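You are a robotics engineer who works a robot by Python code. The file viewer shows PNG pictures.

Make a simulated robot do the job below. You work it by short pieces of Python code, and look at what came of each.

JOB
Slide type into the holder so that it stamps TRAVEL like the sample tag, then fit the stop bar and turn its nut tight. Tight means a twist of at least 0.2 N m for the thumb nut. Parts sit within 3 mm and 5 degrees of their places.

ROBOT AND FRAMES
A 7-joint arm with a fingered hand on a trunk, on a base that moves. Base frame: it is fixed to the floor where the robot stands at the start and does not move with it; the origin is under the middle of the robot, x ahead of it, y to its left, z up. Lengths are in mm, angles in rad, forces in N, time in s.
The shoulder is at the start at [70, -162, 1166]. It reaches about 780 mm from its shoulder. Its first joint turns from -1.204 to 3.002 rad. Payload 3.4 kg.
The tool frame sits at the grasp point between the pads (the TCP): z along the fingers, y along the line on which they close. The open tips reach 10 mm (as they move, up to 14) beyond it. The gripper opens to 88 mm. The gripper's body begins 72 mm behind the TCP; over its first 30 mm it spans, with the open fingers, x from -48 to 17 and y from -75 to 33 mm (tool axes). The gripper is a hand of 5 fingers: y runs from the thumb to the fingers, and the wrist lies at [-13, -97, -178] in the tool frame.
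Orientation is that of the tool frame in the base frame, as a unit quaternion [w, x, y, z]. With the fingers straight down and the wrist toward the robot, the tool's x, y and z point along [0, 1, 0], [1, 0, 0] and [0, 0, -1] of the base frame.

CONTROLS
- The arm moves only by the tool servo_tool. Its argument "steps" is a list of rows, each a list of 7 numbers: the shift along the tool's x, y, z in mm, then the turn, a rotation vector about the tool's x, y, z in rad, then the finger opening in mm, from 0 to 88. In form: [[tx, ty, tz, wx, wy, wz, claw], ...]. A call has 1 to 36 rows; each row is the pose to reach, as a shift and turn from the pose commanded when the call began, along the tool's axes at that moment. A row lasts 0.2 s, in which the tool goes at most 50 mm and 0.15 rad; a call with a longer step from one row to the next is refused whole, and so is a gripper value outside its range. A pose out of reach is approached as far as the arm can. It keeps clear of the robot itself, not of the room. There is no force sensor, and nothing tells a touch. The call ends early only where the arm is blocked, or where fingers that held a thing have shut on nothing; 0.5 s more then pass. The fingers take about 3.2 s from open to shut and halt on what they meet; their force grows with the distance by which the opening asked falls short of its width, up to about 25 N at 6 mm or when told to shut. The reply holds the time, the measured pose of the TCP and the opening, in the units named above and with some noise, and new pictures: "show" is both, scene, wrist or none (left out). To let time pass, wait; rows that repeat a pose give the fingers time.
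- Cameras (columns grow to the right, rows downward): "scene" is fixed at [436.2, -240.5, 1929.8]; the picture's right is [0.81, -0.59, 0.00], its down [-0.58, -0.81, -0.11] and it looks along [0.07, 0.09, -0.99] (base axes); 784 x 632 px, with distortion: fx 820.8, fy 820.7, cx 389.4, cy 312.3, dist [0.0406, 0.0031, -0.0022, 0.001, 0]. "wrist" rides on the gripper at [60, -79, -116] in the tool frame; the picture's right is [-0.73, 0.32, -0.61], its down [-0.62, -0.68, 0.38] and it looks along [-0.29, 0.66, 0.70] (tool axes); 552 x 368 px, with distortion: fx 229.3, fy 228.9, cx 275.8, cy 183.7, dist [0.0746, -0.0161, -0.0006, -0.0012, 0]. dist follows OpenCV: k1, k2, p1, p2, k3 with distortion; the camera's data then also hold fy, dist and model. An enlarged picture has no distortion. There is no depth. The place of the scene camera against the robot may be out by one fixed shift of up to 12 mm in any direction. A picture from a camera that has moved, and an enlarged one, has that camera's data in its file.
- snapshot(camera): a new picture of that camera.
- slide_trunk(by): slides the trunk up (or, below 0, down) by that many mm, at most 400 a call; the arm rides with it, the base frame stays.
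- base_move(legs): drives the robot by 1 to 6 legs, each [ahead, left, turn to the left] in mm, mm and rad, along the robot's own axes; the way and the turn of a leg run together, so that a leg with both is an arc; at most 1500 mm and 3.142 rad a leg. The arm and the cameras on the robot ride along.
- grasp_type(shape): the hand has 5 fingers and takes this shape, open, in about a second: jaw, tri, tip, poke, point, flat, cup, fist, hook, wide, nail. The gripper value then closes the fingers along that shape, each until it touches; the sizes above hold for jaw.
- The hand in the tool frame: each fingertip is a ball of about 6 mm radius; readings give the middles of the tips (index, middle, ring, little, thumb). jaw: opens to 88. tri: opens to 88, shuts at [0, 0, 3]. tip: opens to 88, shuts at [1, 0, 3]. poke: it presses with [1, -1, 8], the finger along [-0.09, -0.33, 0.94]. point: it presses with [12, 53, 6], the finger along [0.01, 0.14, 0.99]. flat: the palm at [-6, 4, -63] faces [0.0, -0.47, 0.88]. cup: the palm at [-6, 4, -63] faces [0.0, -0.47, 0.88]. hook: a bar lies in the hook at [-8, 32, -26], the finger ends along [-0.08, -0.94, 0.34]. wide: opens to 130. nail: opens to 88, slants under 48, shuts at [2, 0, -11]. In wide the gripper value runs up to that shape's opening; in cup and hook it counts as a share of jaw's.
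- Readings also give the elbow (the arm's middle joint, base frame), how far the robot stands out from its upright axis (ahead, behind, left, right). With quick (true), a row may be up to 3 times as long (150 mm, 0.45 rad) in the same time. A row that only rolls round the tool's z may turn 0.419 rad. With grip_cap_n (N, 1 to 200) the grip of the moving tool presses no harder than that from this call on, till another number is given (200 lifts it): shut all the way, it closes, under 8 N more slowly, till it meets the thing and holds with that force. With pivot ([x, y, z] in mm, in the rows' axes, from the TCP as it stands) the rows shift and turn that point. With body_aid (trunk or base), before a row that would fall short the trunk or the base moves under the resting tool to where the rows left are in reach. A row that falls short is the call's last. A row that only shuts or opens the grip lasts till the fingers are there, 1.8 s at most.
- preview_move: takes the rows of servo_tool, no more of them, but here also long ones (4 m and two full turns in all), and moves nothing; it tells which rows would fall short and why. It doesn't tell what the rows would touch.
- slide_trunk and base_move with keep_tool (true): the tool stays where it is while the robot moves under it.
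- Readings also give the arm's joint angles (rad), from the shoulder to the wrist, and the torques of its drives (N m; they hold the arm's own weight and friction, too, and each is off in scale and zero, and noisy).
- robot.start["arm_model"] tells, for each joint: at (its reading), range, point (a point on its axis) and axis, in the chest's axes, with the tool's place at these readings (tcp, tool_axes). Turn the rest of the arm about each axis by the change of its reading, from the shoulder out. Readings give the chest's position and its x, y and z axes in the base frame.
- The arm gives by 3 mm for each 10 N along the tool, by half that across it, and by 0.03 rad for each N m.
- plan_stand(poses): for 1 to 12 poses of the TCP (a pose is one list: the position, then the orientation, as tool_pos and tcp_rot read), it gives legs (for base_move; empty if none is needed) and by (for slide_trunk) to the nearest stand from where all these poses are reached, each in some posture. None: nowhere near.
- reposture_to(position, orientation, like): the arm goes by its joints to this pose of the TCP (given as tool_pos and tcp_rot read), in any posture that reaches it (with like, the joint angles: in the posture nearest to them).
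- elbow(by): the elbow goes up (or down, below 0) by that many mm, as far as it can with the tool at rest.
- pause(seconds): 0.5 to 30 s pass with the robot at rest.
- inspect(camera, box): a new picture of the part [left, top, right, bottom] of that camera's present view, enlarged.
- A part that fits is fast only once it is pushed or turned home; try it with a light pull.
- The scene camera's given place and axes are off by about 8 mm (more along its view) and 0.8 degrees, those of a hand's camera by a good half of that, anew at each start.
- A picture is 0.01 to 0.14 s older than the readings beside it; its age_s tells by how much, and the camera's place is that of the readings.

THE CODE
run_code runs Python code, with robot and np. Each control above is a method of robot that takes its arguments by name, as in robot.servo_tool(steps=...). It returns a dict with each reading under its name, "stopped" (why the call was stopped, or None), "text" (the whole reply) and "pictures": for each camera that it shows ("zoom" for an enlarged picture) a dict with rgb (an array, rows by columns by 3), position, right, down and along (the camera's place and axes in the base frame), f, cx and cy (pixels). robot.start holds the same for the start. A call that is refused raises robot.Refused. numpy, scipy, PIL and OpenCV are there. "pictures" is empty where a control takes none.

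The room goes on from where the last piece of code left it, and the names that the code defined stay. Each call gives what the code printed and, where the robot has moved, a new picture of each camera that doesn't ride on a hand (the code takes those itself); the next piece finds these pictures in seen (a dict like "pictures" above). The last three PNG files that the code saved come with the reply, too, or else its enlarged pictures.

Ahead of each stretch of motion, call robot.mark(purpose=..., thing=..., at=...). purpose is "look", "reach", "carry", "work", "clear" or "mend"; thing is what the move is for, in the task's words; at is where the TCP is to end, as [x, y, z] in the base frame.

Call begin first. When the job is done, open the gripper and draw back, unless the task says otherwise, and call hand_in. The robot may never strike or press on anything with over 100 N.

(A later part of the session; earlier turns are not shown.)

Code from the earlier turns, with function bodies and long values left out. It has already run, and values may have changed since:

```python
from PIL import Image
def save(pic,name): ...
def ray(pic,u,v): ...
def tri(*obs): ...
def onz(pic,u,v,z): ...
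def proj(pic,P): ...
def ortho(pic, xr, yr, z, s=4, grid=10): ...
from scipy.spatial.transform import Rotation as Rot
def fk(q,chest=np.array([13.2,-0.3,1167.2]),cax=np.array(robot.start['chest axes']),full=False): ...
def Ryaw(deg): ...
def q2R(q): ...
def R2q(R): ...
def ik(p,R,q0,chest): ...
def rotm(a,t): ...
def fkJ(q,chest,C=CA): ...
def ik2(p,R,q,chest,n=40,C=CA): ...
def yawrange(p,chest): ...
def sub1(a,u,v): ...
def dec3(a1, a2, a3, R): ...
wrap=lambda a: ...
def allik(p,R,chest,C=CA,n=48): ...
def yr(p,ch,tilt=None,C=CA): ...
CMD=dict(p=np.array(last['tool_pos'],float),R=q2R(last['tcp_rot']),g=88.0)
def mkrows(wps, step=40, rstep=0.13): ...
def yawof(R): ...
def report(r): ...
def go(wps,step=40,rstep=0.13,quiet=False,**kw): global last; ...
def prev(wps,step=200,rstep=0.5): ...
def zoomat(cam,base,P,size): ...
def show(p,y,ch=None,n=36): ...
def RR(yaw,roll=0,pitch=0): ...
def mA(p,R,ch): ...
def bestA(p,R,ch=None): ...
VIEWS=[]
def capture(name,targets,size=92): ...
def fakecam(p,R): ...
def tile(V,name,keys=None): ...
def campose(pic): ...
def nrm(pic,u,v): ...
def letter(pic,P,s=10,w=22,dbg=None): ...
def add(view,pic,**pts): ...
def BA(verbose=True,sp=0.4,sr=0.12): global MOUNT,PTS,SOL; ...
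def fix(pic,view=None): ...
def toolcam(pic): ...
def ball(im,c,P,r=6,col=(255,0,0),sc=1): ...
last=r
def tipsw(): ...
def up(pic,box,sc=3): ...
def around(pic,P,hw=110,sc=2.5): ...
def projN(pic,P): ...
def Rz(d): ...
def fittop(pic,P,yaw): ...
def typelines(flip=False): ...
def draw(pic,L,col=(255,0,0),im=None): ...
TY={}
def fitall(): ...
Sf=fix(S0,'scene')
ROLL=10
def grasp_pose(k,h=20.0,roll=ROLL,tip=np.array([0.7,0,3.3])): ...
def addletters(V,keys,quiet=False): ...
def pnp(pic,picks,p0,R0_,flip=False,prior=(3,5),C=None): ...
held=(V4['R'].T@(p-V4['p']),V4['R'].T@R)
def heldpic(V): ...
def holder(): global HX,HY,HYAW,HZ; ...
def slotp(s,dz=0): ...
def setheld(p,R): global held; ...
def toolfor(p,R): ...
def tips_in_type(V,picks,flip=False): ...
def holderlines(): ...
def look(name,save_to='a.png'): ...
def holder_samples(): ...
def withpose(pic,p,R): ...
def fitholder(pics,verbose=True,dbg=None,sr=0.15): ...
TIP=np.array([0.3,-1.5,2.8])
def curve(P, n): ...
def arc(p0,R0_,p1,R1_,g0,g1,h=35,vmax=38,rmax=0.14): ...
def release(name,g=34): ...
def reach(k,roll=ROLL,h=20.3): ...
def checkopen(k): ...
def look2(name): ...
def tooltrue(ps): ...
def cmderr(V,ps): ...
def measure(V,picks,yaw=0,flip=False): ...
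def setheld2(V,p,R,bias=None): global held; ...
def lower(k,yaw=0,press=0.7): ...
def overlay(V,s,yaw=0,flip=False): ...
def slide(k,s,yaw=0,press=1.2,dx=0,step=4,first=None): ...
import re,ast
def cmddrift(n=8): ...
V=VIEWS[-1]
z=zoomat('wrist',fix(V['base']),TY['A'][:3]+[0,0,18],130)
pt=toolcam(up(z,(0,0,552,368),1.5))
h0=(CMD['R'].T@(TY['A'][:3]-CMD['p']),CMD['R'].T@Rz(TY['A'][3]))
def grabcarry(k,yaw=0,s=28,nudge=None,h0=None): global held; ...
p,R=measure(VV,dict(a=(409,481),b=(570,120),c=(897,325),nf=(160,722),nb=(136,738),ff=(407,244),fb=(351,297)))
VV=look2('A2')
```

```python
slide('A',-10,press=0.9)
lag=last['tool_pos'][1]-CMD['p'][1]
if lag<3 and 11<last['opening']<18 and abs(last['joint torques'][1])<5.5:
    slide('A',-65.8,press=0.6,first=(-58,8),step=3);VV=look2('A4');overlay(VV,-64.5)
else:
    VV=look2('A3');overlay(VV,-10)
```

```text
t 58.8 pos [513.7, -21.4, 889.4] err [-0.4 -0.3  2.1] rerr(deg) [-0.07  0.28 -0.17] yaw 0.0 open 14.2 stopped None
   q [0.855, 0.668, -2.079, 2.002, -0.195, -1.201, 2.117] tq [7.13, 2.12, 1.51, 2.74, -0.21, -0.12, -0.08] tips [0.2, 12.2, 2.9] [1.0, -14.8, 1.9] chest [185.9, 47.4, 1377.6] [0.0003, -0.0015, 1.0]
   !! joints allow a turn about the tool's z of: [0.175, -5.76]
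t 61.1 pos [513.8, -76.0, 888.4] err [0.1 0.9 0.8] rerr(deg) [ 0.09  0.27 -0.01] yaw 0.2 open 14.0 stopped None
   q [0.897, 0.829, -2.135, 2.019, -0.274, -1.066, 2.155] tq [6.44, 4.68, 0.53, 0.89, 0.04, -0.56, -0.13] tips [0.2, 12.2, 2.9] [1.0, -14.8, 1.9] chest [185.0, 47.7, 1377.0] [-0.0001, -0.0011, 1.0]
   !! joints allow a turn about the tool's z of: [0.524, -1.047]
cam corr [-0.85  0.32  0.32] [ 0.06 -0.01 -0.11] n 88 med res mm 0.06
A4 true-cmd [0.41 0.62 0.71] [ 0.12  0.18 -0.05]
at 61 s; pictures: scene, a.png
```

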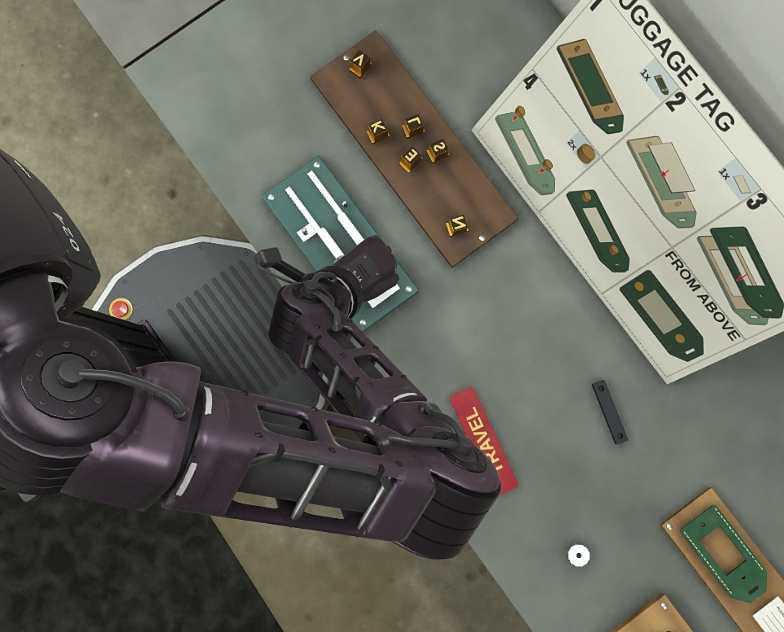

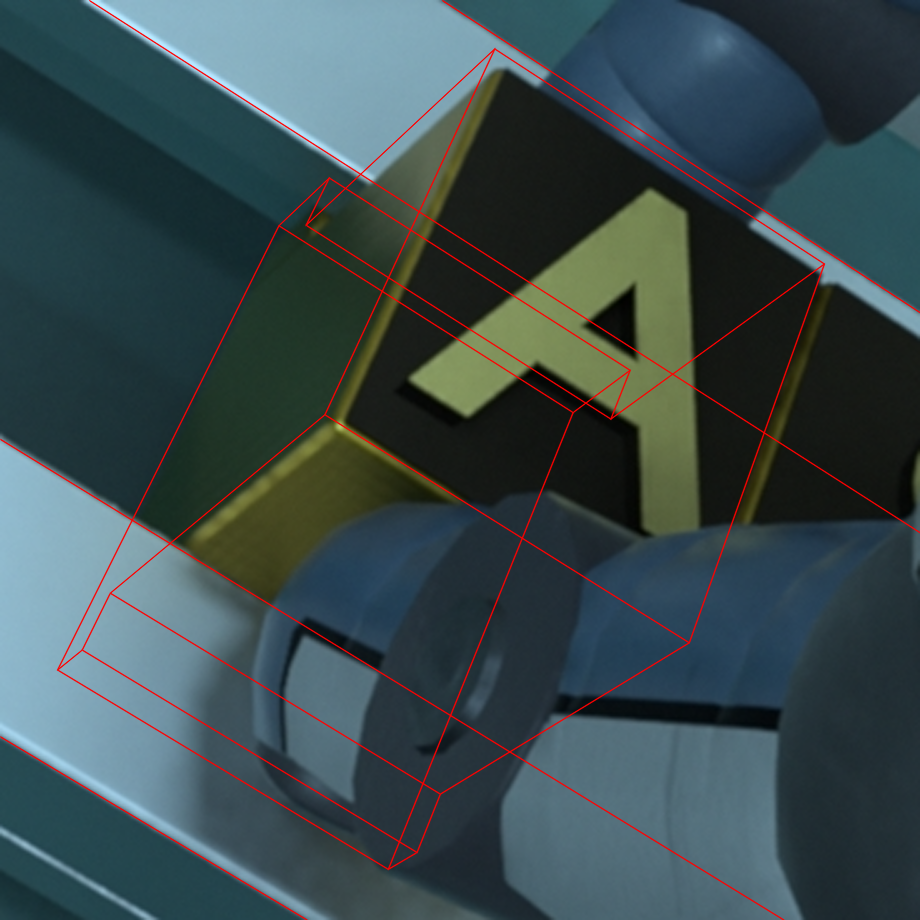

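```python
def turnpath(k,roll,s=28):
    pg,Rg=grasp_pose(k,h=20,roll=roll,tip=TIP);hd=(Rg.T@(TY[k][:3]-pg),Rg.T@Rz(TY[k][3]))
    R1_=Rz(HYAW+180)@hd[1].T;t=slotp(s,8)-R1_@hd[0];ang=HYAW+180-TY[k][3];n=int(np.ceil(np.radians(ang)/0.142))
    p0=pg+[0,0,30];p1=t+[0,0,20];C=curve([p0,p0+[0,0,18],np.r_[p1[:2],p0[2]+18],p1],n)
    return pg,Rg,[(pg+[0,0,6],Rg,0,6.1),(p0,Rg,0,12.1)]+[(C[i],Rz(ang*(i+1)/n)@Rg,0,50) for i in range(n)]+[(t+[0,0,4],R1_,0,8.1),(t,R1_,0,4.1)]
for roll in (0,):
    pg,Rg,w=turnpath('V',roll)
    prev([(CMD['p']+[0,0,30],None,34),(pg+[0,0,30],Rg,34),(pg,Rg,34)]+w+[(w[-1][0]+[0,0,-8],None,0),(w[-1][0]+[0,-76,-8],None,0),(w[-1][0]+[0,-76,25],None,0)])
```

```text
33 every row is in reach
fingertips at the last pose, as now bent (base frame): [[500.0, -58.0, 920.0], [515.0, -51.0, 972.0], [517.0, -37.0, 978.0], [518.0, -27.0, 982.0], [527.0, -59.0, 921.0]]
at 61 s; pictures: scene
```

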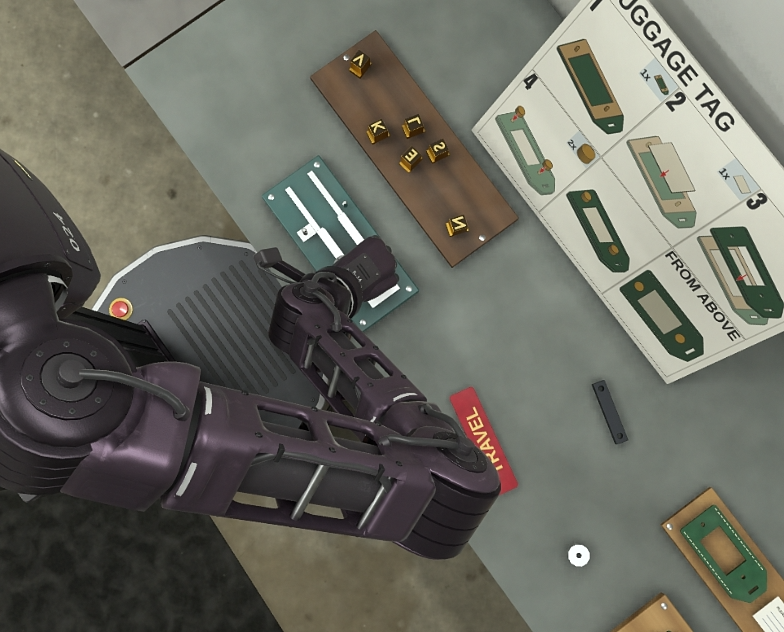

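```python
OFF=np.array([0.3,-0.5,0.0])
release('type A');reach('V',roll=0,h=20);VO=checkopen('V')
```

```text
t 66.1 pos [673.5, 137.5, 885.7] err [ 0.5 -0.5 -0. ] rerr(deg) [-0.32 -0.05 -0.29] yaw 16.7 open 32.6 stopped None
   q [1.075, 0.056, -2.039, 1.229, 0.386, -0.848, 1.625] tq [11.93, -2.19, 3.27, 0.47, -0.35, 0.14, -0.05] tips [-0.1, 23.1, 3.4] [-0.3, -23.9, 2.6] chest [187.1, 48.3, 1376.3] [0.0009, -0.0006, 1.0]
   !! joints allow a turn about the tool's z of: [1.047, -0.873]
at 66 s; pictures: scene, a.png
```

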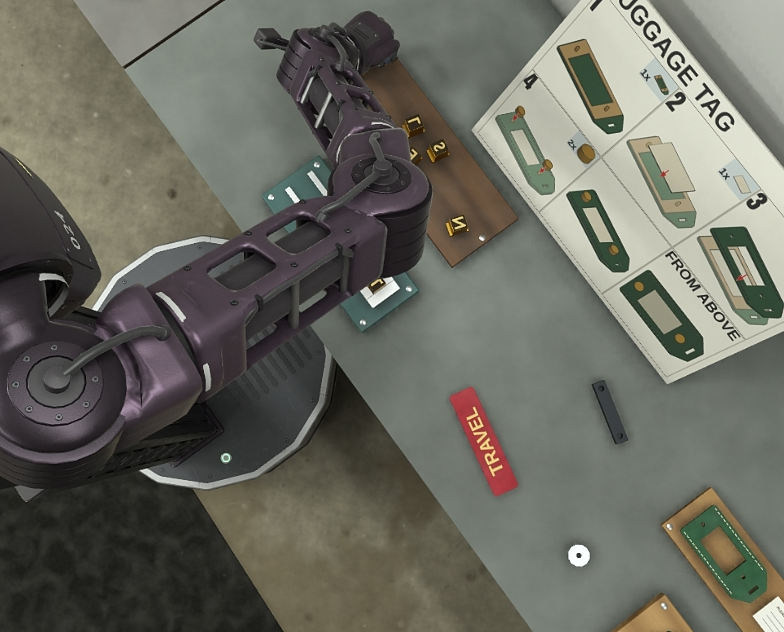

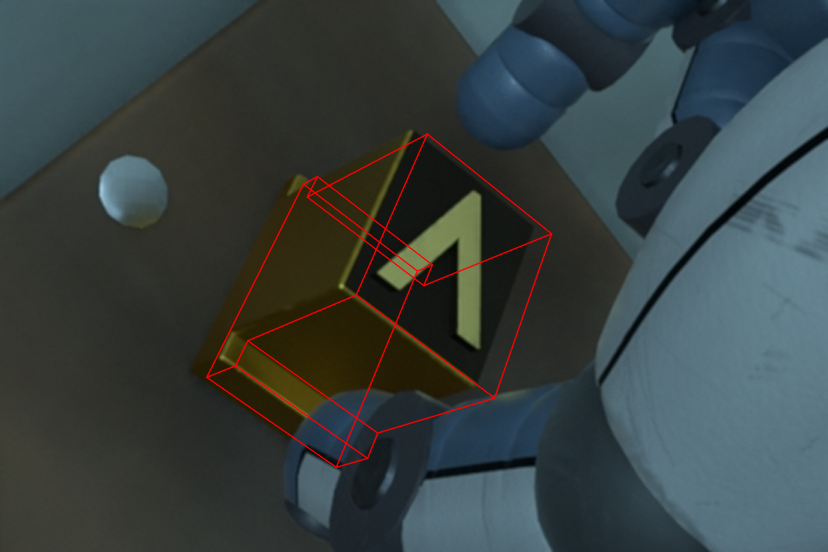

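```python
def openfit(k,V,picks):
    z=zoomat('wrist',fix(V['base']),TY[k][:3]+[0,0,18],130);pt=toolcam(up(z,(0,0,552,368),1.5))
    h0=(CMD['R'].T@(TY[k][:3]-CMD['p']),CMD['R'].T@Rz(TY[k][3]))
    p,R=pnp(pt,picks,*h0,prior=(2,1),flip=k in 'VL');e=R.T@(TIP-p);print('pinch in type',e);return e
e=openfit('V',VO,dict(a=(341,286),b=(411,130),c=(534,228),d=(477,386),nf=(220,357),nb=(192,369),ff=(299,174)))
def grabturn(k,nudge,s=28):
    global held
    robot.mark(purpose='reach',thing='type '+k,at=list(CMD['p']))
    Rg=CMD['R'];held=(Rg.T@(TY[k][:3]-CMD['p']),Rg.T@Rz(TY[k][3]));pg=CMD['p']+Rz(TY[k][3])@nudge
    go([(pg,None,28),(pg,None,0)],grip_cap_n=12)
    if not 10<last['opening']<22: print('bad grip');return
    t,R1_=toolfor(slotp(s,10),Rz(HYAW+180));ang=HYAW+180-TY[k][3];n=int(np.ceil(np.radians(ang)/0.142))
    p0=pg+[0,0,30];p1=t+[0,0,20];C=curve([p0,p0+[0,0,22],np.r_[p1[:2],p0[2]+22],p1],n)
    robot.mark(purpose='carry',thing='type '+k,at=list(t))
    go([(pg+[0,0,6],Rg,0,6.1),(p0,Rg,0,12.1)]+[(C[i],Rz(ang*(i+1)/n)@Rg,0,50) for i in range(n)]+[(t+[0,0,4],R1_,0,8.1),(t,R1_,0,4.1)],rstep=0.149)
assert np.abs(e-[0,0,19.8]).max()<3.5
grabturn('V',np.array([0,0,19.8])-e*[0.5,0.8,1])
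VV=look('V1');save(VV['base'],'b.png')
```

```text
pose [ 2.49 -1.97 24.  ] rpy [-179.57   -0.46   89.87] rms px 1.1
pinch in type [ 0.3   -2.037 21.216]
t 67.8 pos [673.1, 139.5, 884.6] err [ 0.7 -0.   0.3] rerr(deg) [-0.16 -0.02 -0.29] yaw 16.7 open 13.6 stopped None
   q [1.068, 0.049, -2.037, 1.216, 0.384, -0.845, 1.625] tq [12.68, -1.89, 3.37, 0.64, -0.34, 0.03, -0.02] tips [0.0, 12.7, 3.0] [0.0, -13.9, 1.7] chest [187.1, 48.2, 1376.3] [0.0009, -0.0006, 1.0]
   !! joints allow a turn about the tool's z of: [1.047, -0.873]
t 73.3 pos [514.1, 16.8, 901.2] err [ 1.4 -0.5  1.3] rerr(deg) [ 0.    0.   -0.13] yaw 179.4 open 13.5 stopped None
   q [1.194, 0.213, -2.136, 1.33, -1.161, 1.161, 0.962] tq [12.64, -0.73, 3.02, 1.07, 0.27, 0.33, -0.01] tips [0.4, 12.8, 4.0] [0.0, -13.9, 1.7] chest [186.8, 48.2, 1376.9] [0.001, -0.0008, 1.0]
   !! joints allow a turn about the tool's z of: [1.396, -2.269]
at 73 s; pictures: scene, a.png, w.png, b.png
```

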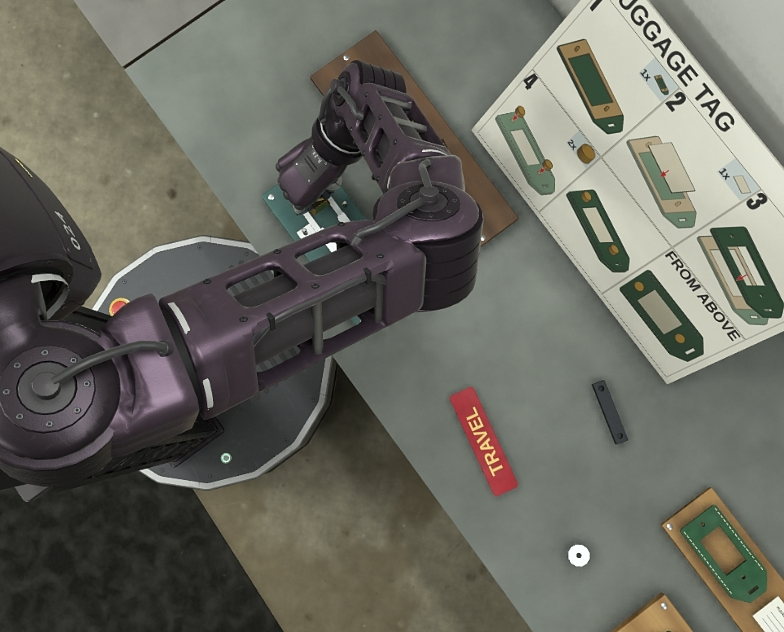

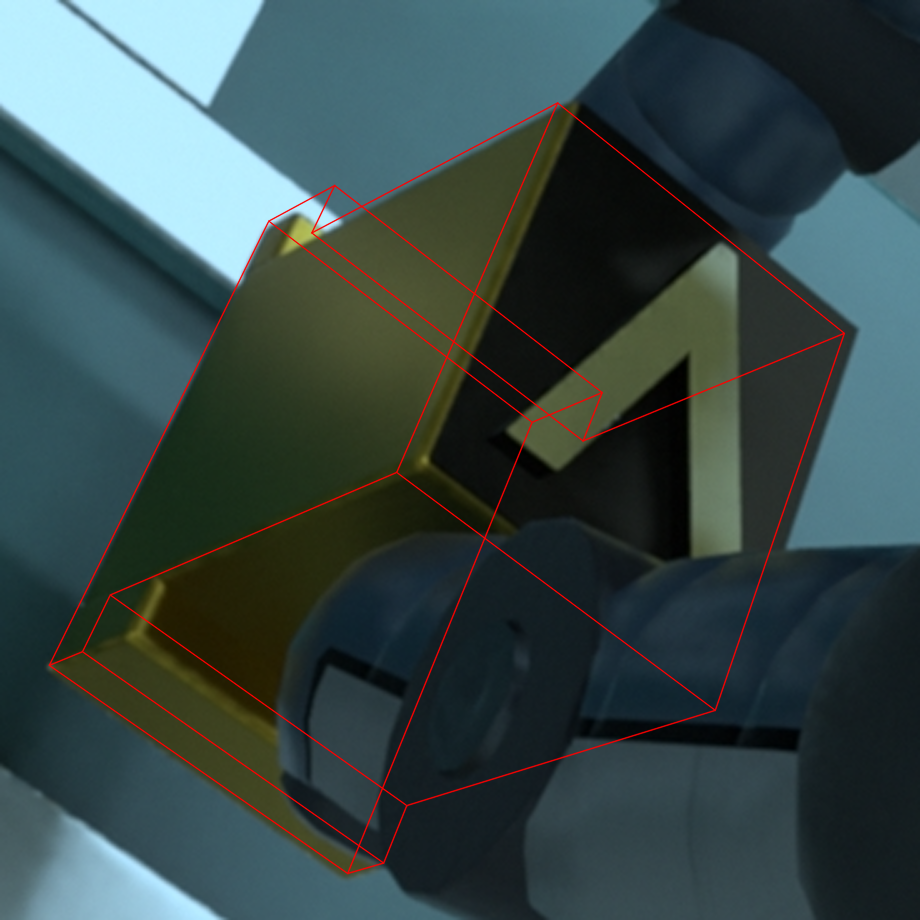

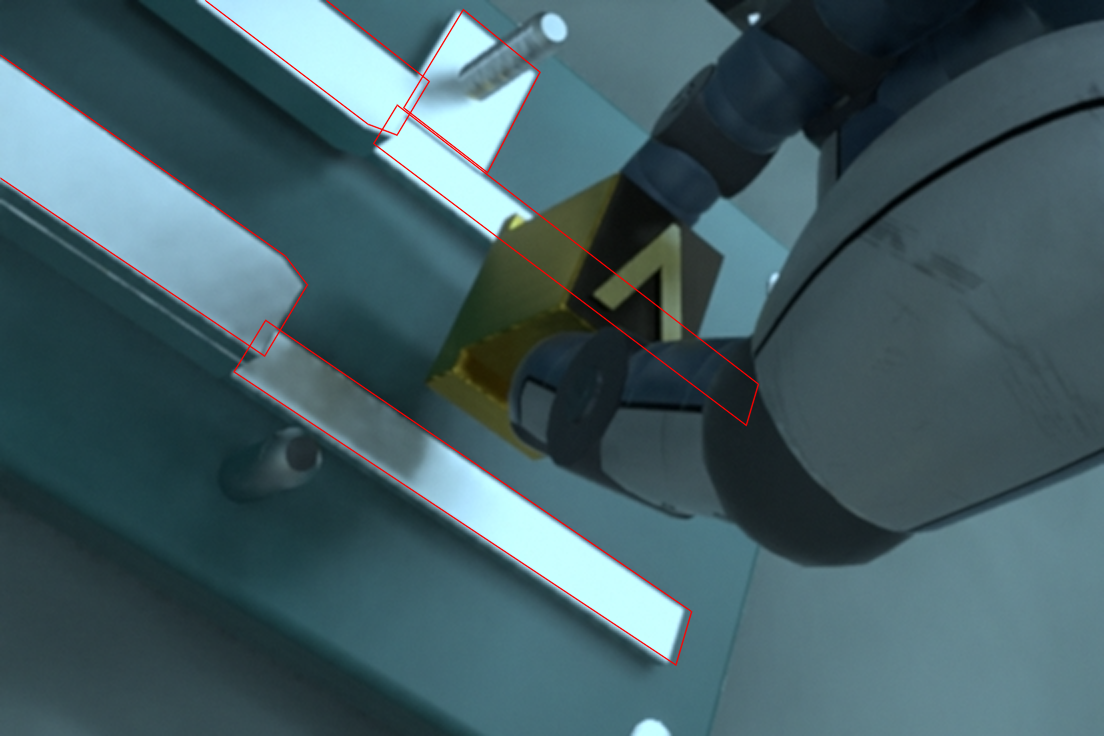

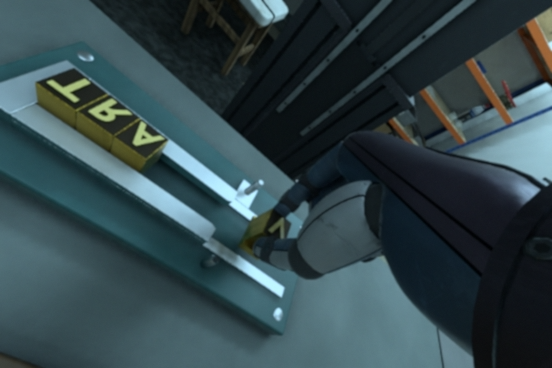

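```python
VV['z']['st']=zoomat('wrist',fix(VV['base']),PTS['st']-[0,0,10],92);VV['z']['pin']=zoomat('wrist',fix(VV['base']),PTS['pin']-[5,0,5],92)
ps=fitholder([fix(VV['z'][k]) for k in('wide','held','st','pin')]);VV['pic']=withpose(VV['pic'],*ps);VV['ps']=ps;eb=cmderr(VV,ps);VF=VV
p,R=measure(VV,dict(a=(420,463),b=(572,99),c=(858,329),nf=(131,638),nb=(50,667),ff=(300,213)),flip=True)
tile(VV,'b.png',['st','pin'])
setheld2(VV,p,R,bias=eb*[0.7,0,0.6]);lower('V',yaw=180,press=0.9);VV=look2('V2');overlay(VV,13,180,True)
```

```text
cam corr [0.27 0.04 1.43] [0.06 0.01 0.05] n 172 med res mm 0.07
V1 true-cmd [ 2.07 -0.34  1.82] [ 0.06  0.01 -0.15]
pose [515.58  16.98 880.35] rpy [  0.46   1.55 179.36] rms px 3.1
in holder [ 1.479 27.406 13.208]
index [13.094  0.543 17.769] thumb [-13.659   0.135  19.342]
['st', 'pin']
t 75.0 pos [513.4, 3.1, 887.2] err [1.1 0.7 0.6] rerr(deg) [-0.06 -0.17  0.15] yaw 179.9 open 13.6 stopped None
   q [1.161, 0.23, -2.136, 1.278, -1.152, 1.18, 0.887] tq [12.22, 0.12, 2.31, 0.59, 0.17, 0.41, -0.02] tips [0.4, 12.8, 4.0] [0.0, -13.9, 1.7] chest [186.7, 48.0, 1376.9] [0.0008, -0.001, 1.0]
   !! joints allow a turn about the tool's z of: [1.571, -2.269]
cam corr [1.14 2.07 1.18] [-0.01 -0.02 -0.1 ] n 111 med res mm 0.08
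V2 true-cmd [2.03 1.67 1.44] [-0.08 -0.16  0.11]
at 75 s; pictures: scene, b.png, a.png
```

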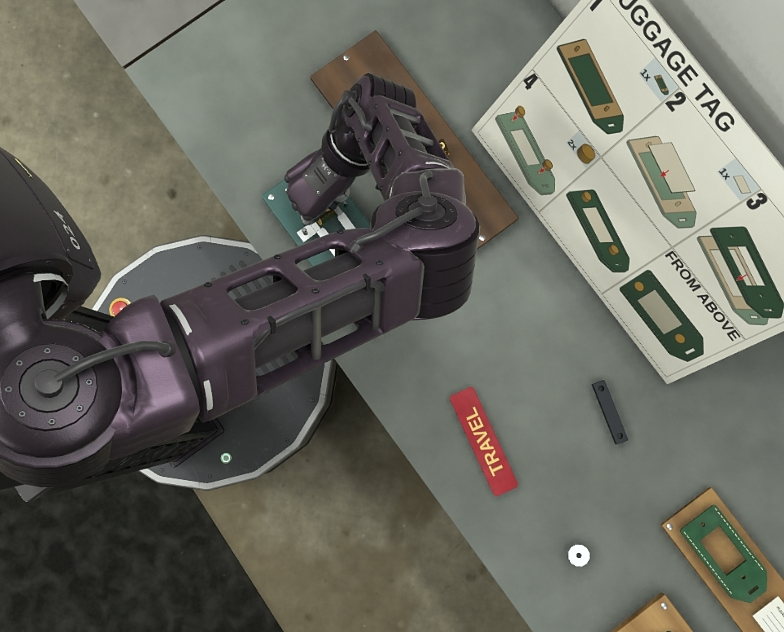

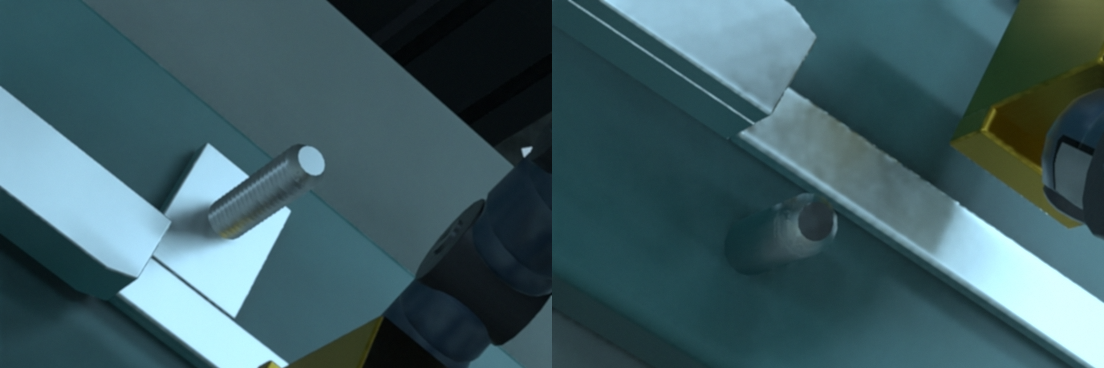

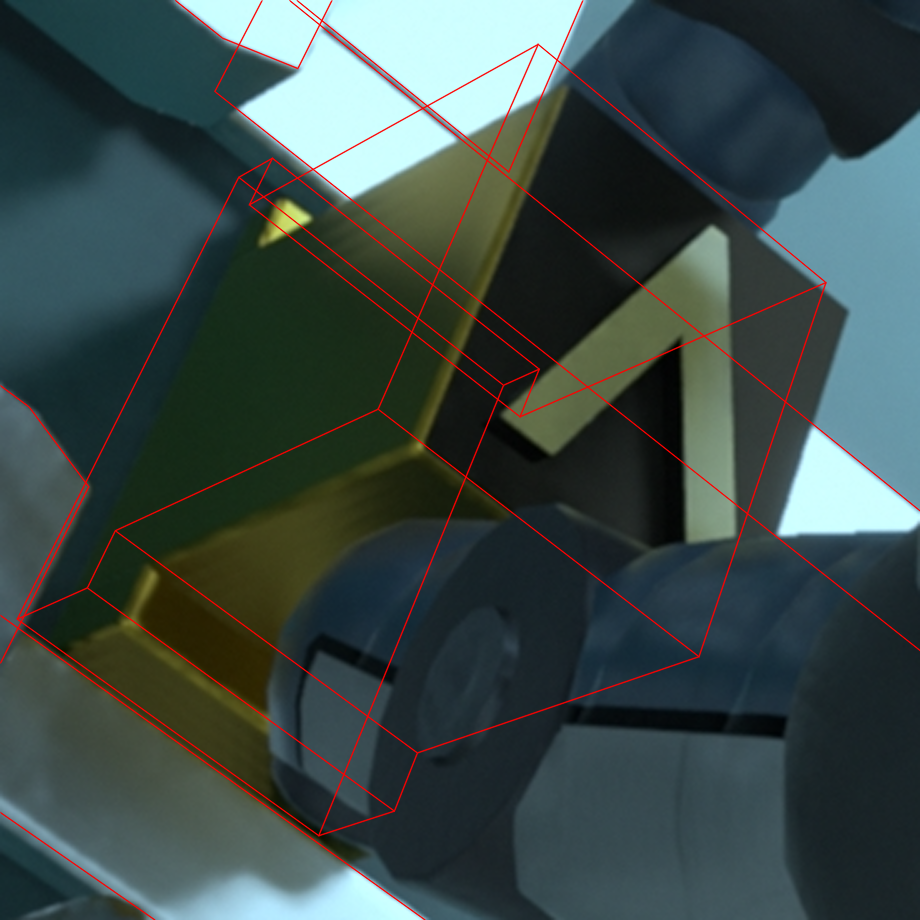

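```python
p,R=measure(VV,dict(a=(415,448),b=(561,87),c=(849,312),nf=(122,625),ff=(285,197)),flip=True)
w=up(withpose(VV['z']['wide'],*VV['ps']),(0,0,552,368),2);save(w,'a.png')
s=robot.snapshot(camera='scene')['pictures']['scene'];save(zoomat('scene',Sf,[500,0,885],100),'b.png')
```

```text
pose [514.55   4.49 866.71] rpy [   0.18    0.51 -179.58] rms px 3.0
in holder [ 0.548 14.909 -0.432]
index [12.94   0.701 17.762] thumb [-13.824   0.572  19.181]
at 75 s; pictures: a.png, b.png
```

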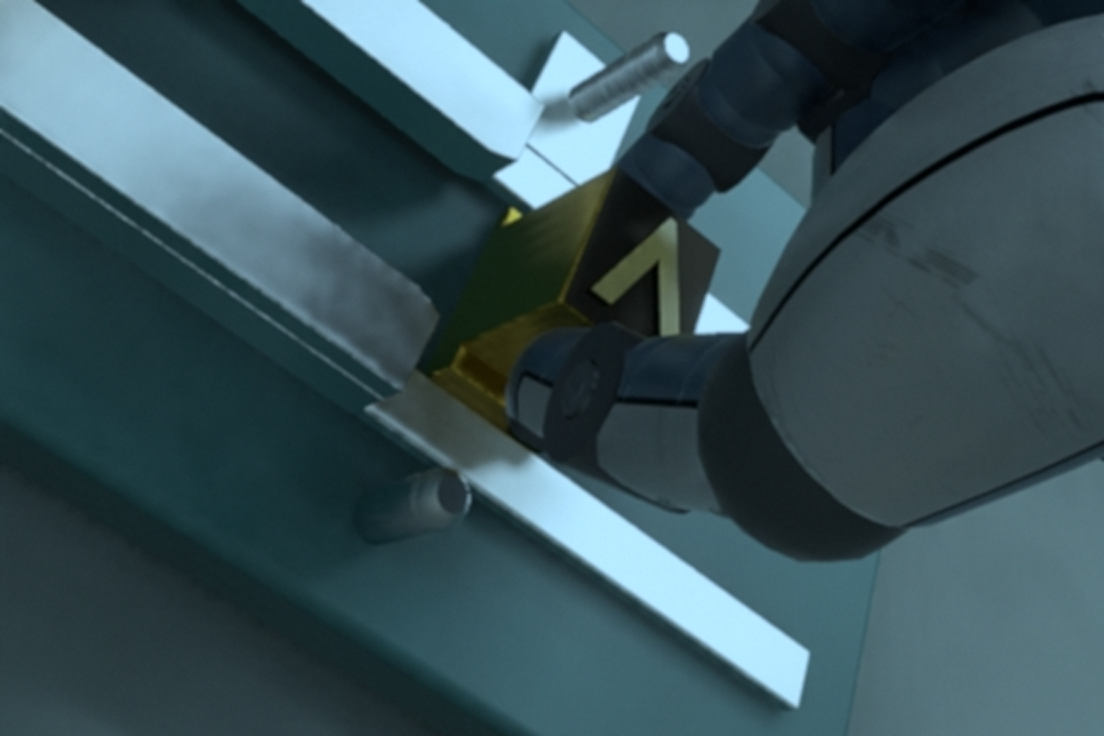

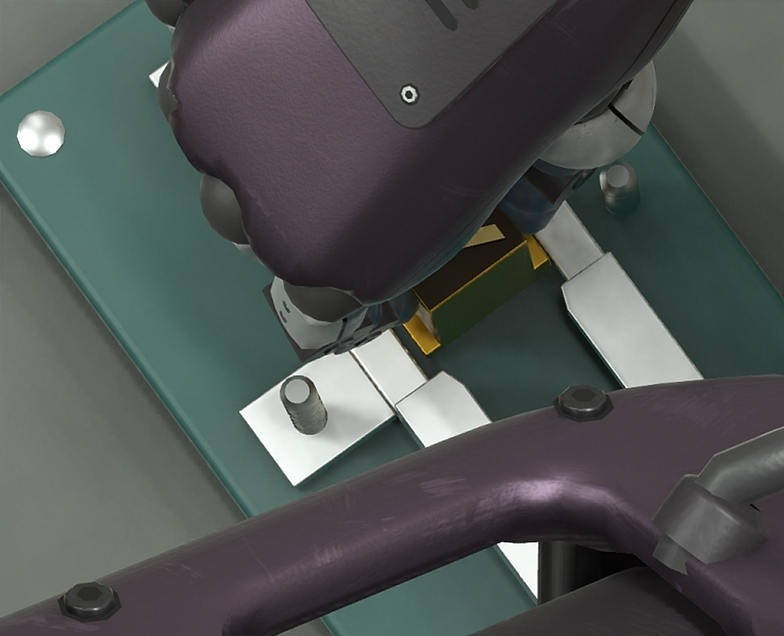

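```python
slide('V',-10,yaw=180,press=0.7,dx=-0.4)
lag=last['tool_pos'][1]-CMD['p'][1]
if lag<3 and 11<last['opening']<18 and abs(last['joint torques'][1])<4.5:
    slide('V',-48.6,yaw=180,press=0.5,dx=-0.4,first=(-41,8),step=3);VV=look2('V4');overlay(VV,-46.8,180,True)
else:
    VV=look2('V3');overlay(VV,-10,180,True)
save(up(VV['z']['wide'],(0,0,552,368),1.5),'b.png')
```

```text
t 77.3 pos [513.2, -21.4, 887.7] err [ 1.5 -0.8  0.9] rerr(deg) [-0.06 -0.17  0.15] yaw 179.9 open 13.8 stopped None
   q [1.171, 0.291, -2.149, 1.321, -1.166, 1.171, 0.867] tq [12.14, 0.33, 2.51, 1.15, 0.25, 0.4, -0.01] tips [-0.3, 12.1, 3.0] [1.2, -14.6, 2.8] chest [186.8, 47.8, 1376.9] [0.0009, -0.0011, 1.0]
   !! joints allow a turn about the tool's z of: [1.571, -2.269]
t 79.1 pos [511.8, -57.4, 887.1] err [0.3 1.8 0.1] rerr(deg) [ 0.02 -0.25  0.15] yaw 179.9 open 14.4 stopped None
   q [1.183, 0.386, -2.164, 1.368, -1.187, 1.166, 0.82] tq [11.02, 1.34, 1.24, 0.95, 0.16, 0.79, 0.04] tips [-0.3, 12.1, 3.0] [0.1, -15.2, 2.7] chest [186.8, 48.1, 1376.9] [0.001, -0.0009, 1.0]
   !! joints allow a turn about the tool's z of: [1.745, -2.094]
cam corr [ 1.2  -0.01  0.62] [ 0.03  0.01 -0.02] n 70 med res mm 0.08
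V4 true-cmd [1.02 1.08 1.36] [-0.07 -0.24  0.13]
at 79 s; pictures: scene, a.png, b.png
```

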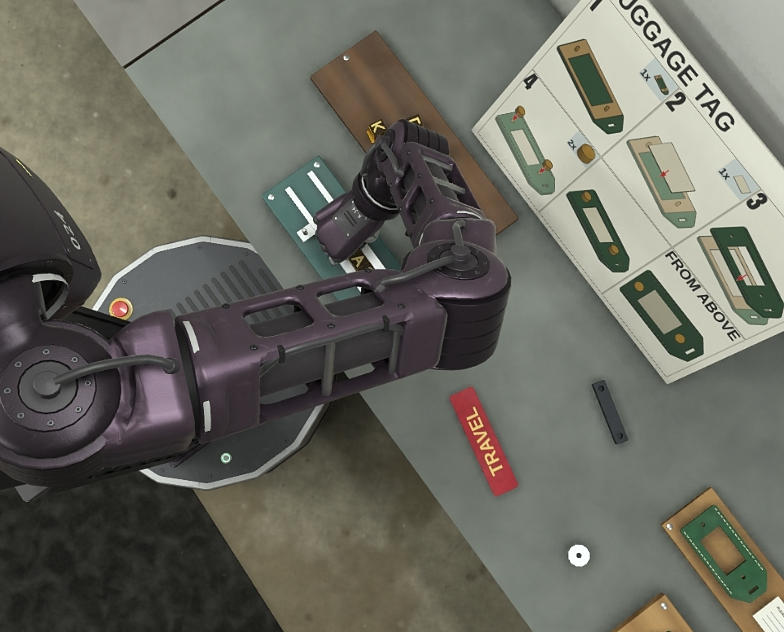

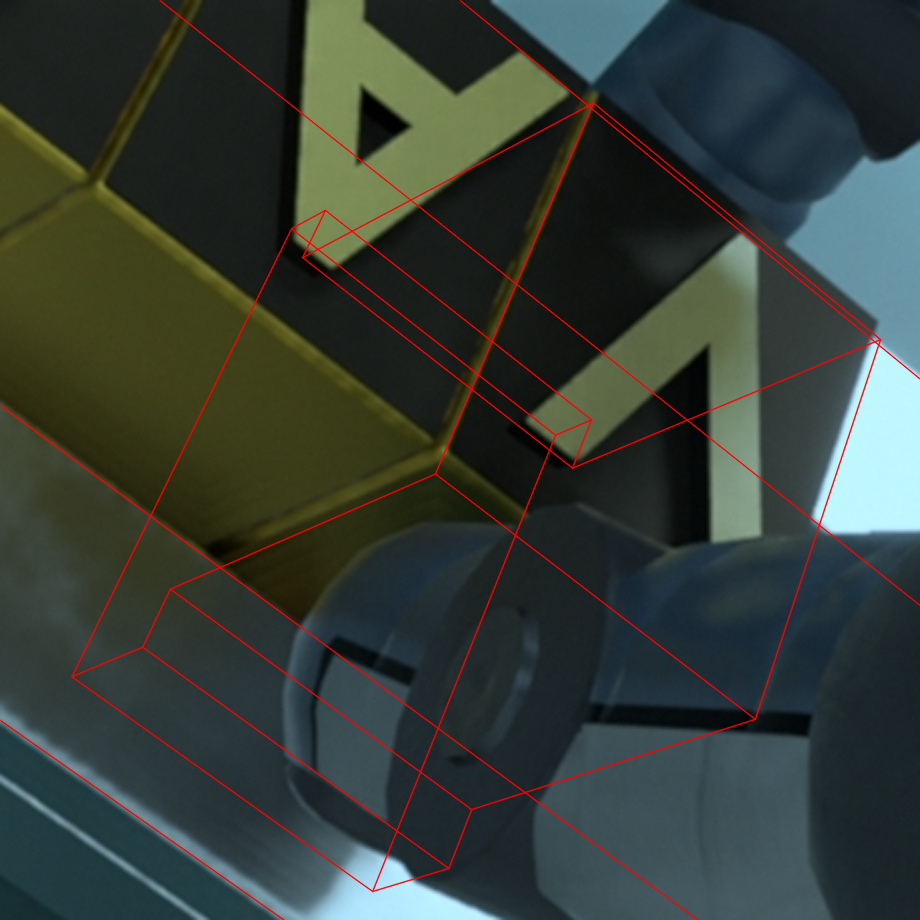

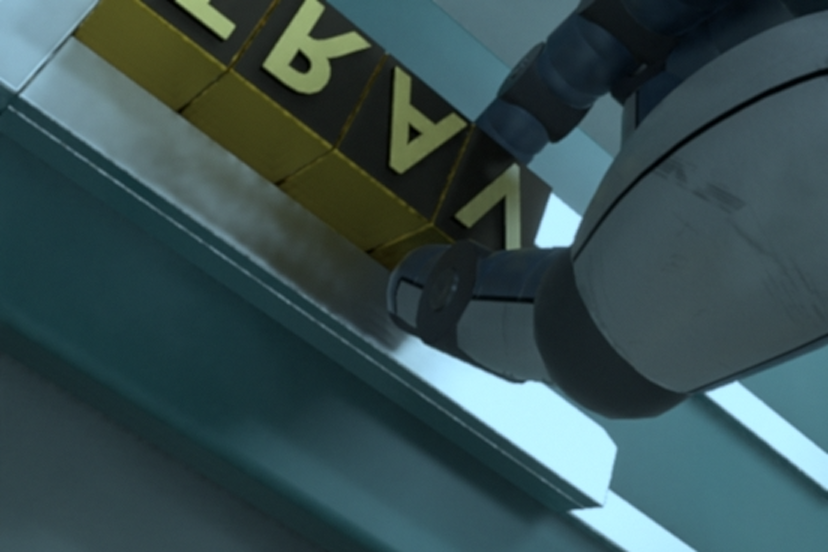

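```python
def turnarc(p0,R0_,p1,R1_,dyaw,g,h=25,vmax=38,rmax=0.142):
    p0=np.array(p0,float);p1=np.array(p1,float);zt=max(p0[2],p1[2])+h
    rv=Rot.from_matrix(R0_.T@Rz(-dyaw)@R1_).as_rotvec()
    n=int(np.ceil(max((np.linalg.norm(p1-p0)+h)*1.4/vmax,np.linalg.norm(R0_.T@[0,0,np.radians(dyaw)]+rv)/rmax,4)))
    C=curve([p0,np.r_[p0[:2],zt],np.r_[p1[:2],zt],p1],n)
    return [(C[i],Rz(dyaw*(i+1)/n)@R0_@Rot.from_rotvec(rv*(i+1)/n).as_matrix(),g,50) for i in range(n)]
pg,Rg=grasp_pose('E',h=19.5,roll=ROLL,tip=TIP);pg=pg-[0.3,-0.8,0];p0=CMD['p']+[0,0,18]
wE=[(p0,None,34,9.1)]+turnarc(p0,CMD['R'],pg+[0,0,22],Rg,-180,34)+[(pg+[0,0,4],Rg,34,9.1),(pg,Rg,34,4.1)]
prev(wE+[(pg+[0,0,35],None,0),([515,16,925],RR(0,10),0),([515,16,888],RR(0,10),0),([515,-40,888],RR(0,10),0),([515,-40,915],RR(0,10),0),([679,27,915],RR(-15,0),0),([679,27,885],RR(-15,0),0)])
```

```text
35 would fall short: row 25, 26, 27, 28, 29, 30, 34, 35 (row 25: joint 3, 6 at its end (1 is at the shoulder); short by 3.0 mm and 3.665 rad; another posture of the arm reaches the last pose; with body_aid the robot looks for a place from which the rows are in reach)
fingertips at the last pose, as now bent (base frame): [[690.0, 24.0, 882.0], [675.0, 21.0, 934.0], [670.0, 8.0, 940.0], [666.0, -2.0, 944.0], [664.0, 31.0, 882.0]]
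at 79 s; pictures: scene
```

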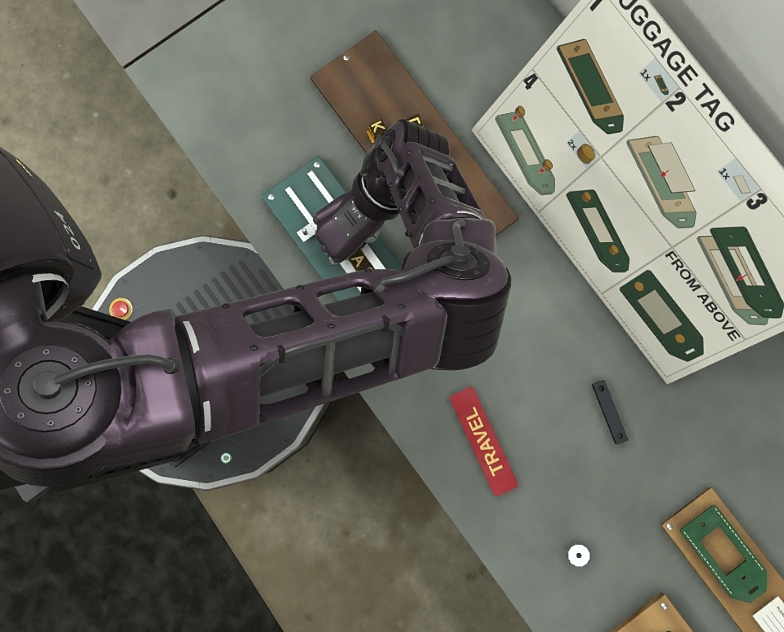

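```python
def prevt(wps,step=200,rstep=0.5):
    rows,_=mkrows(wps,step,rstep);return len(rows),robot.preview_move(steps=rows)['text'].split('\n')[0][:150]
tail=[(pg+[0,0,35],None,0),([515,16,925],RR(0,10),0),([515,16,888],RR(0,10),0),([515,-40,888],RR(0,10),0),([679,27,900],RR(-15,0),0)]
def variant(bulge,pw,tilt=0):
    w=turnarc(p0,CMD['R'],pg+[0,0,22],Rg,-180,34);n=len(w);P=np.array([p0]+[x[0] for x in w]);out=[]
    for i in range(n):
        s=(i+1)/n;u=s**pw;p=np.array([np.interp(u*n,np.arange(n+1),P[:,j]) for j in range(3)])+np.array(bulge)*np.sin(np.pi*s)**2
        out.append((p,w[i][1]@Rot.from_euler('x',tilt*np.sin(np.pi*s)**2,degrees=True).as_matrix(),34,50))
    return [(p0,None,34,9.1)]+out+[(pg+[0,0,4],Rg,34,9.1),(pg,Rg,34,4.1)]
for args in [([0,0,0],0.7),([0,0,0],0.5),([0,0,0],1.4),([0,40,0],1),([0,80,0],1),([0,0,0],1,5),([0,0,0],1,-5),([0,0,0],1,10),([0,0,0],1,-10),([0,0,25],1)]:
    print(args,prevt(variant(*args)+tail))
```

```text
([0, 0, 0], 0.7) (33, 'would fall short: row 25, 26, 27, 28, 29, 30, 33 (row 25: joint 3, 6 at its end (1 is at the shoulder); short by 1.0 mm and 3.7 rad; another posture o')
([0, 0, 0], 0.5) (33, 'would fall short: row 25, 26, 27, 28, 29, 30, 33 (row 25: joint 3, 6 at its end (1 is at the shoulder); short by 1.0 mm and 3.7 rad; another posture o')
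([0, 0, 0], 1.4) (33, 'would fall short: row 25, 26, 27, 28, 29, 30, 33 (row 25: joint 3, 6 at its end (1 is at the shoulder); short by 4.0 mm and 3.648 rad; another posture')
([0, 40, 0], 1) (33, 'would fall short: row 25, 26, 27, 28, 29, 30, 33 (row 25: joint 3, 6 at its end (1 is at the shoulder); short by 2.0 mm and 3.665 rad; another posture')
([0, 80, 0], 1) (33, 'would fall short: row 25, 26, 27, 28, 29, 30, 33 (row 25: joint 3, 6 at its end (1 is at the shoulder); short by 3.0 mm and 3.665 rad; another posture')
([0, 0, 0], 1, 5) (33, 'would fall short: row 25, 26, 27, 28, 29, 30, 33 (row 25: joint 3, 6 at its end (1 is at the shoulder); short by 1.0 mm and 3.7 rad; another posture o')
([0, 0, 0], 1, -5) (33, 'would fall short: row 25, 26, 27, 28, 29, 30, 33 (row 25: joint 3, 6 at its end (1 is at the shoulder); short by 2.0 mm and 3.665 rad; another posture')
([0, 0, 0], 1, 10) (33, 'would fall short: row 24, 25, 26, 27, 28, 29, 30, 33 (row 24: joint 5, 7 at its end (1 is at the shoulder); short by 2.0 mm and 0.052 rad; another pos')
([0, 0, 0], 1, -10) (33, 'would fall short: row 25, 26, 27, 28, 29, 30, 33 (row 25: joint 3, 6 at its end (1 is at the shoulder); short by 2.0 mm and 3.665 rad; another posture')
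([0, 0, 25], 1) (33, 'would fall short: row 25, 26, 27, 28, 29, 30, 33 (row 25: joint 3, 6 at its end (1 is at the shoulder); short by 3.0 mm and 3.665 rad; another posture')
at 79 s; pictures: scene
```

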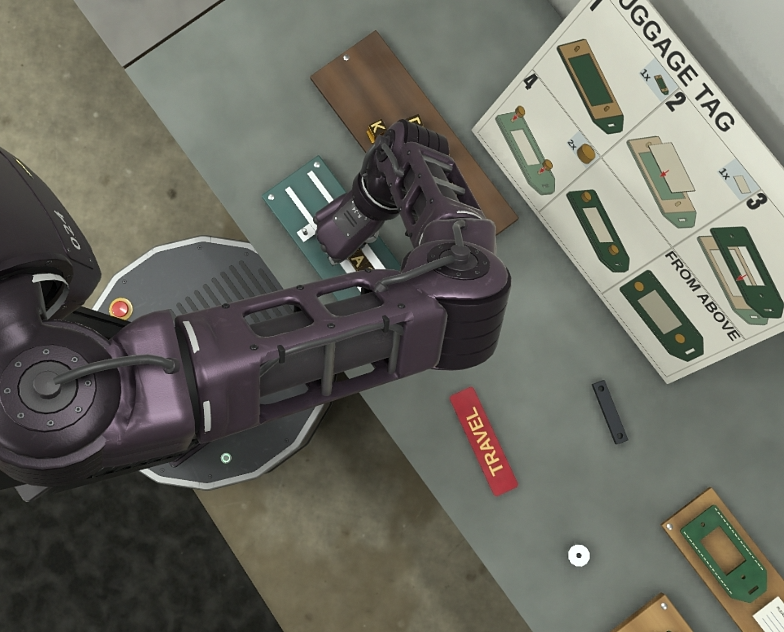

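```python
_mk=mkrows
def mkrows(wps,step=40,rstep=0.13):
    rows,poses=_mk(wps,step,rstep);pv=np.zeros(3)
    for r_ in rows:
        v=np.array(r_[3:6]);a=np.linalg.norm(v)
        if a>1e-6:v=min([v*(a+2*np.pi*k)/a for k in(-1,0,1)],key=lambda c:np.linalg.norm(c-pv))
        r_[3:6]=[float(x) for x in v];pv=v
    return rows,poses
for args in [([0,0,0],1),([0,0,0],0.7),([0,0,0],1.4),([0,40,0],1),([0,0,0],1,5),([0,0,0],1,-5),([0,0,0],1,-10)]:
    print(args,prevt(variant(*args)+tail))
```

```text
([0, 0, 0], 1) (33, 'every row is in reach')
([0, 0, 0], 0.7) (33, 'every row is in reach')
([0, 0, 0], 1.4) (33, 'every row is in reach')
([0, 40, 0], 1) (33, 'every row is in reach')
([0, 0, 0], 1, 5) (33, 'every row is in reach')
([0, 0, 0], 1, -5) (33, 'every row is in reach')
([0, 0, 0], 1, -10) (33, 'every row is in reach')
at 79 s; pictures: scene
```

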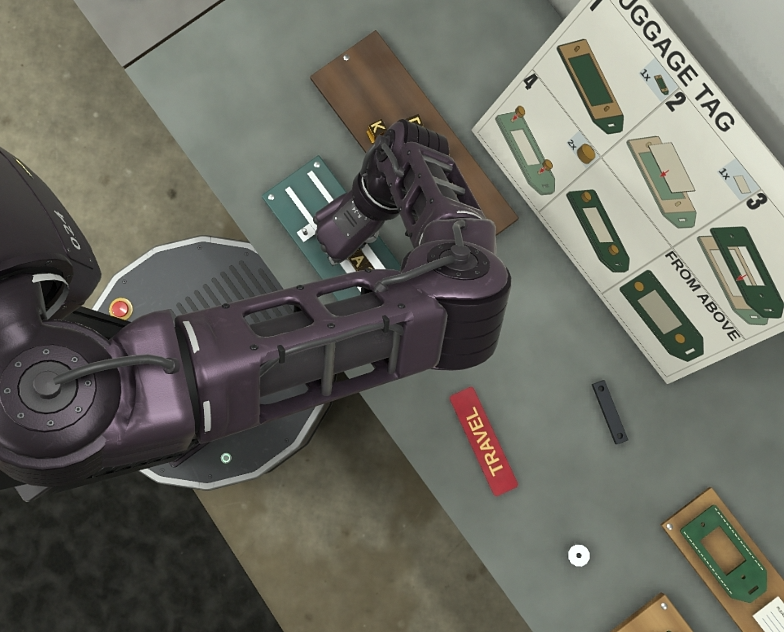

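```python
rows,_=mkrows(wE,rstep=0.149);print(len(rows),np.linalg.norm(np.diff(np.array(rows)[:,3:6],axis=0),axis=1).max())
release('type V')
robot.mark(purpose='reach',thing='type E',at=list(pg))
go(wE,rstep=0.149);VO=checkopen('E')
```

```text
28 0.13791453257368694
t 86.7 pos [643.3, -51.6, 887.0] err [0.5 1.  1.9] rerr(deg) [-0.18 -0.04  0.02] yaw -0.4 open 34.3 stopped None
   q [1.133, 0.597, -2.173, 1.651, 0.049, -0.794, 2.145] tq [10.88, 1.19, 2.87, 1.57, -0.35, -0.11, -0.01] tips [0.3, 23.7, 3.3] [-0.4, -24.2, 3.0] chest [187.0, 46.8, 1377.9] [0.0007, -0.0014, 1.0]
   !! joints allow a turn about the tool's z of: [2.618, -2.443]
at 87 s; pictures: scene, a.png
```

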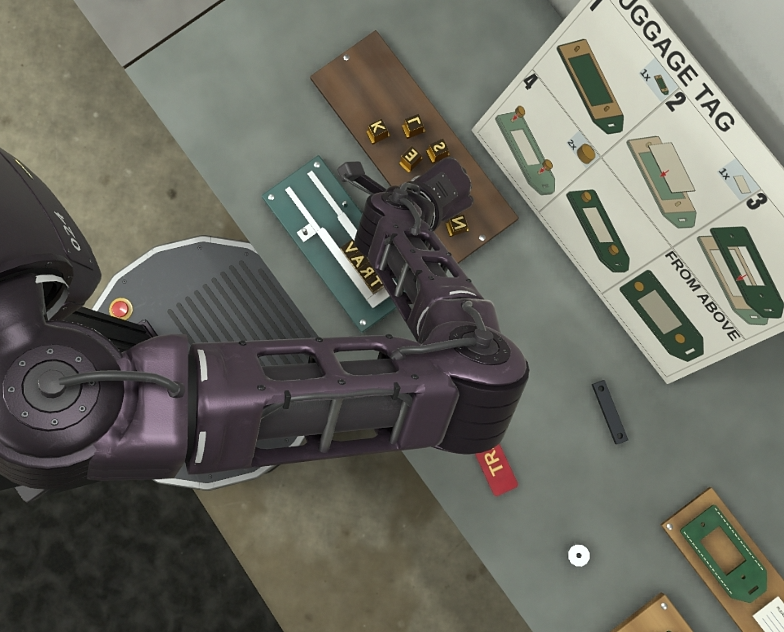

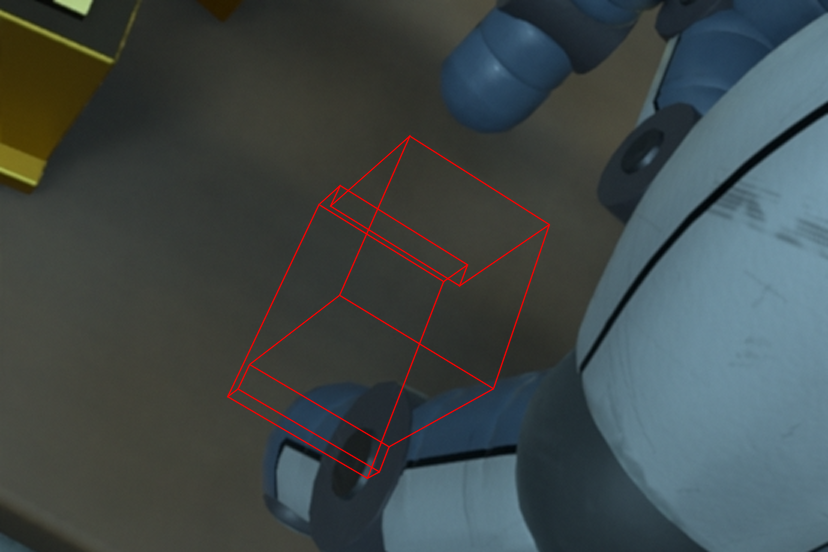

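```python
SN={}
SN['E']=zoomat('scene',Sf,onz(Sf,410,157,889),130)
Pn=onz(Sf,410,156.5,TY['E'][2]+26.3);print(Pn)
old={k:TY[k].copy() for k in TY}
pic=fix(SN['E'],'scene');x,s=fittop(pic,Pn,0);print('E',x,s);TY['E']=np.array([x[0],x[1],TY['E'][2],x[2]])
for k in 'LKS':
    x,s=fittop(pic,TY[k][:3]+[0,0,26.3],TY[k][3]);print(k,x,s,TY[k])
im=None
for k in 'ELKS':im=draw(pic,typelines(k in 'LK')@Rz(TY[k][3]).T+TY[k][:3],im=im)
Image.fromarray(im).save('a.png');save(VO['base'],'b.png')
```

```text
[646.648  -4.871 889.23 ]
E [648.617  -5.048   9.033] -23.297926715661777
L [677.659  27.576 -14.189] -24.999216627498136 [677.647  27.561 862.93  -15.017]
K [635.915  50.068  -9.317] -25.0 [636.012  49.972 862.93   -9.436]
S [684.006 -17.99   -9.957] -24.579514732699764 [683.868 -18.009 862.93   -9.894]
at 87 s; pictures: a.png, b.png
```

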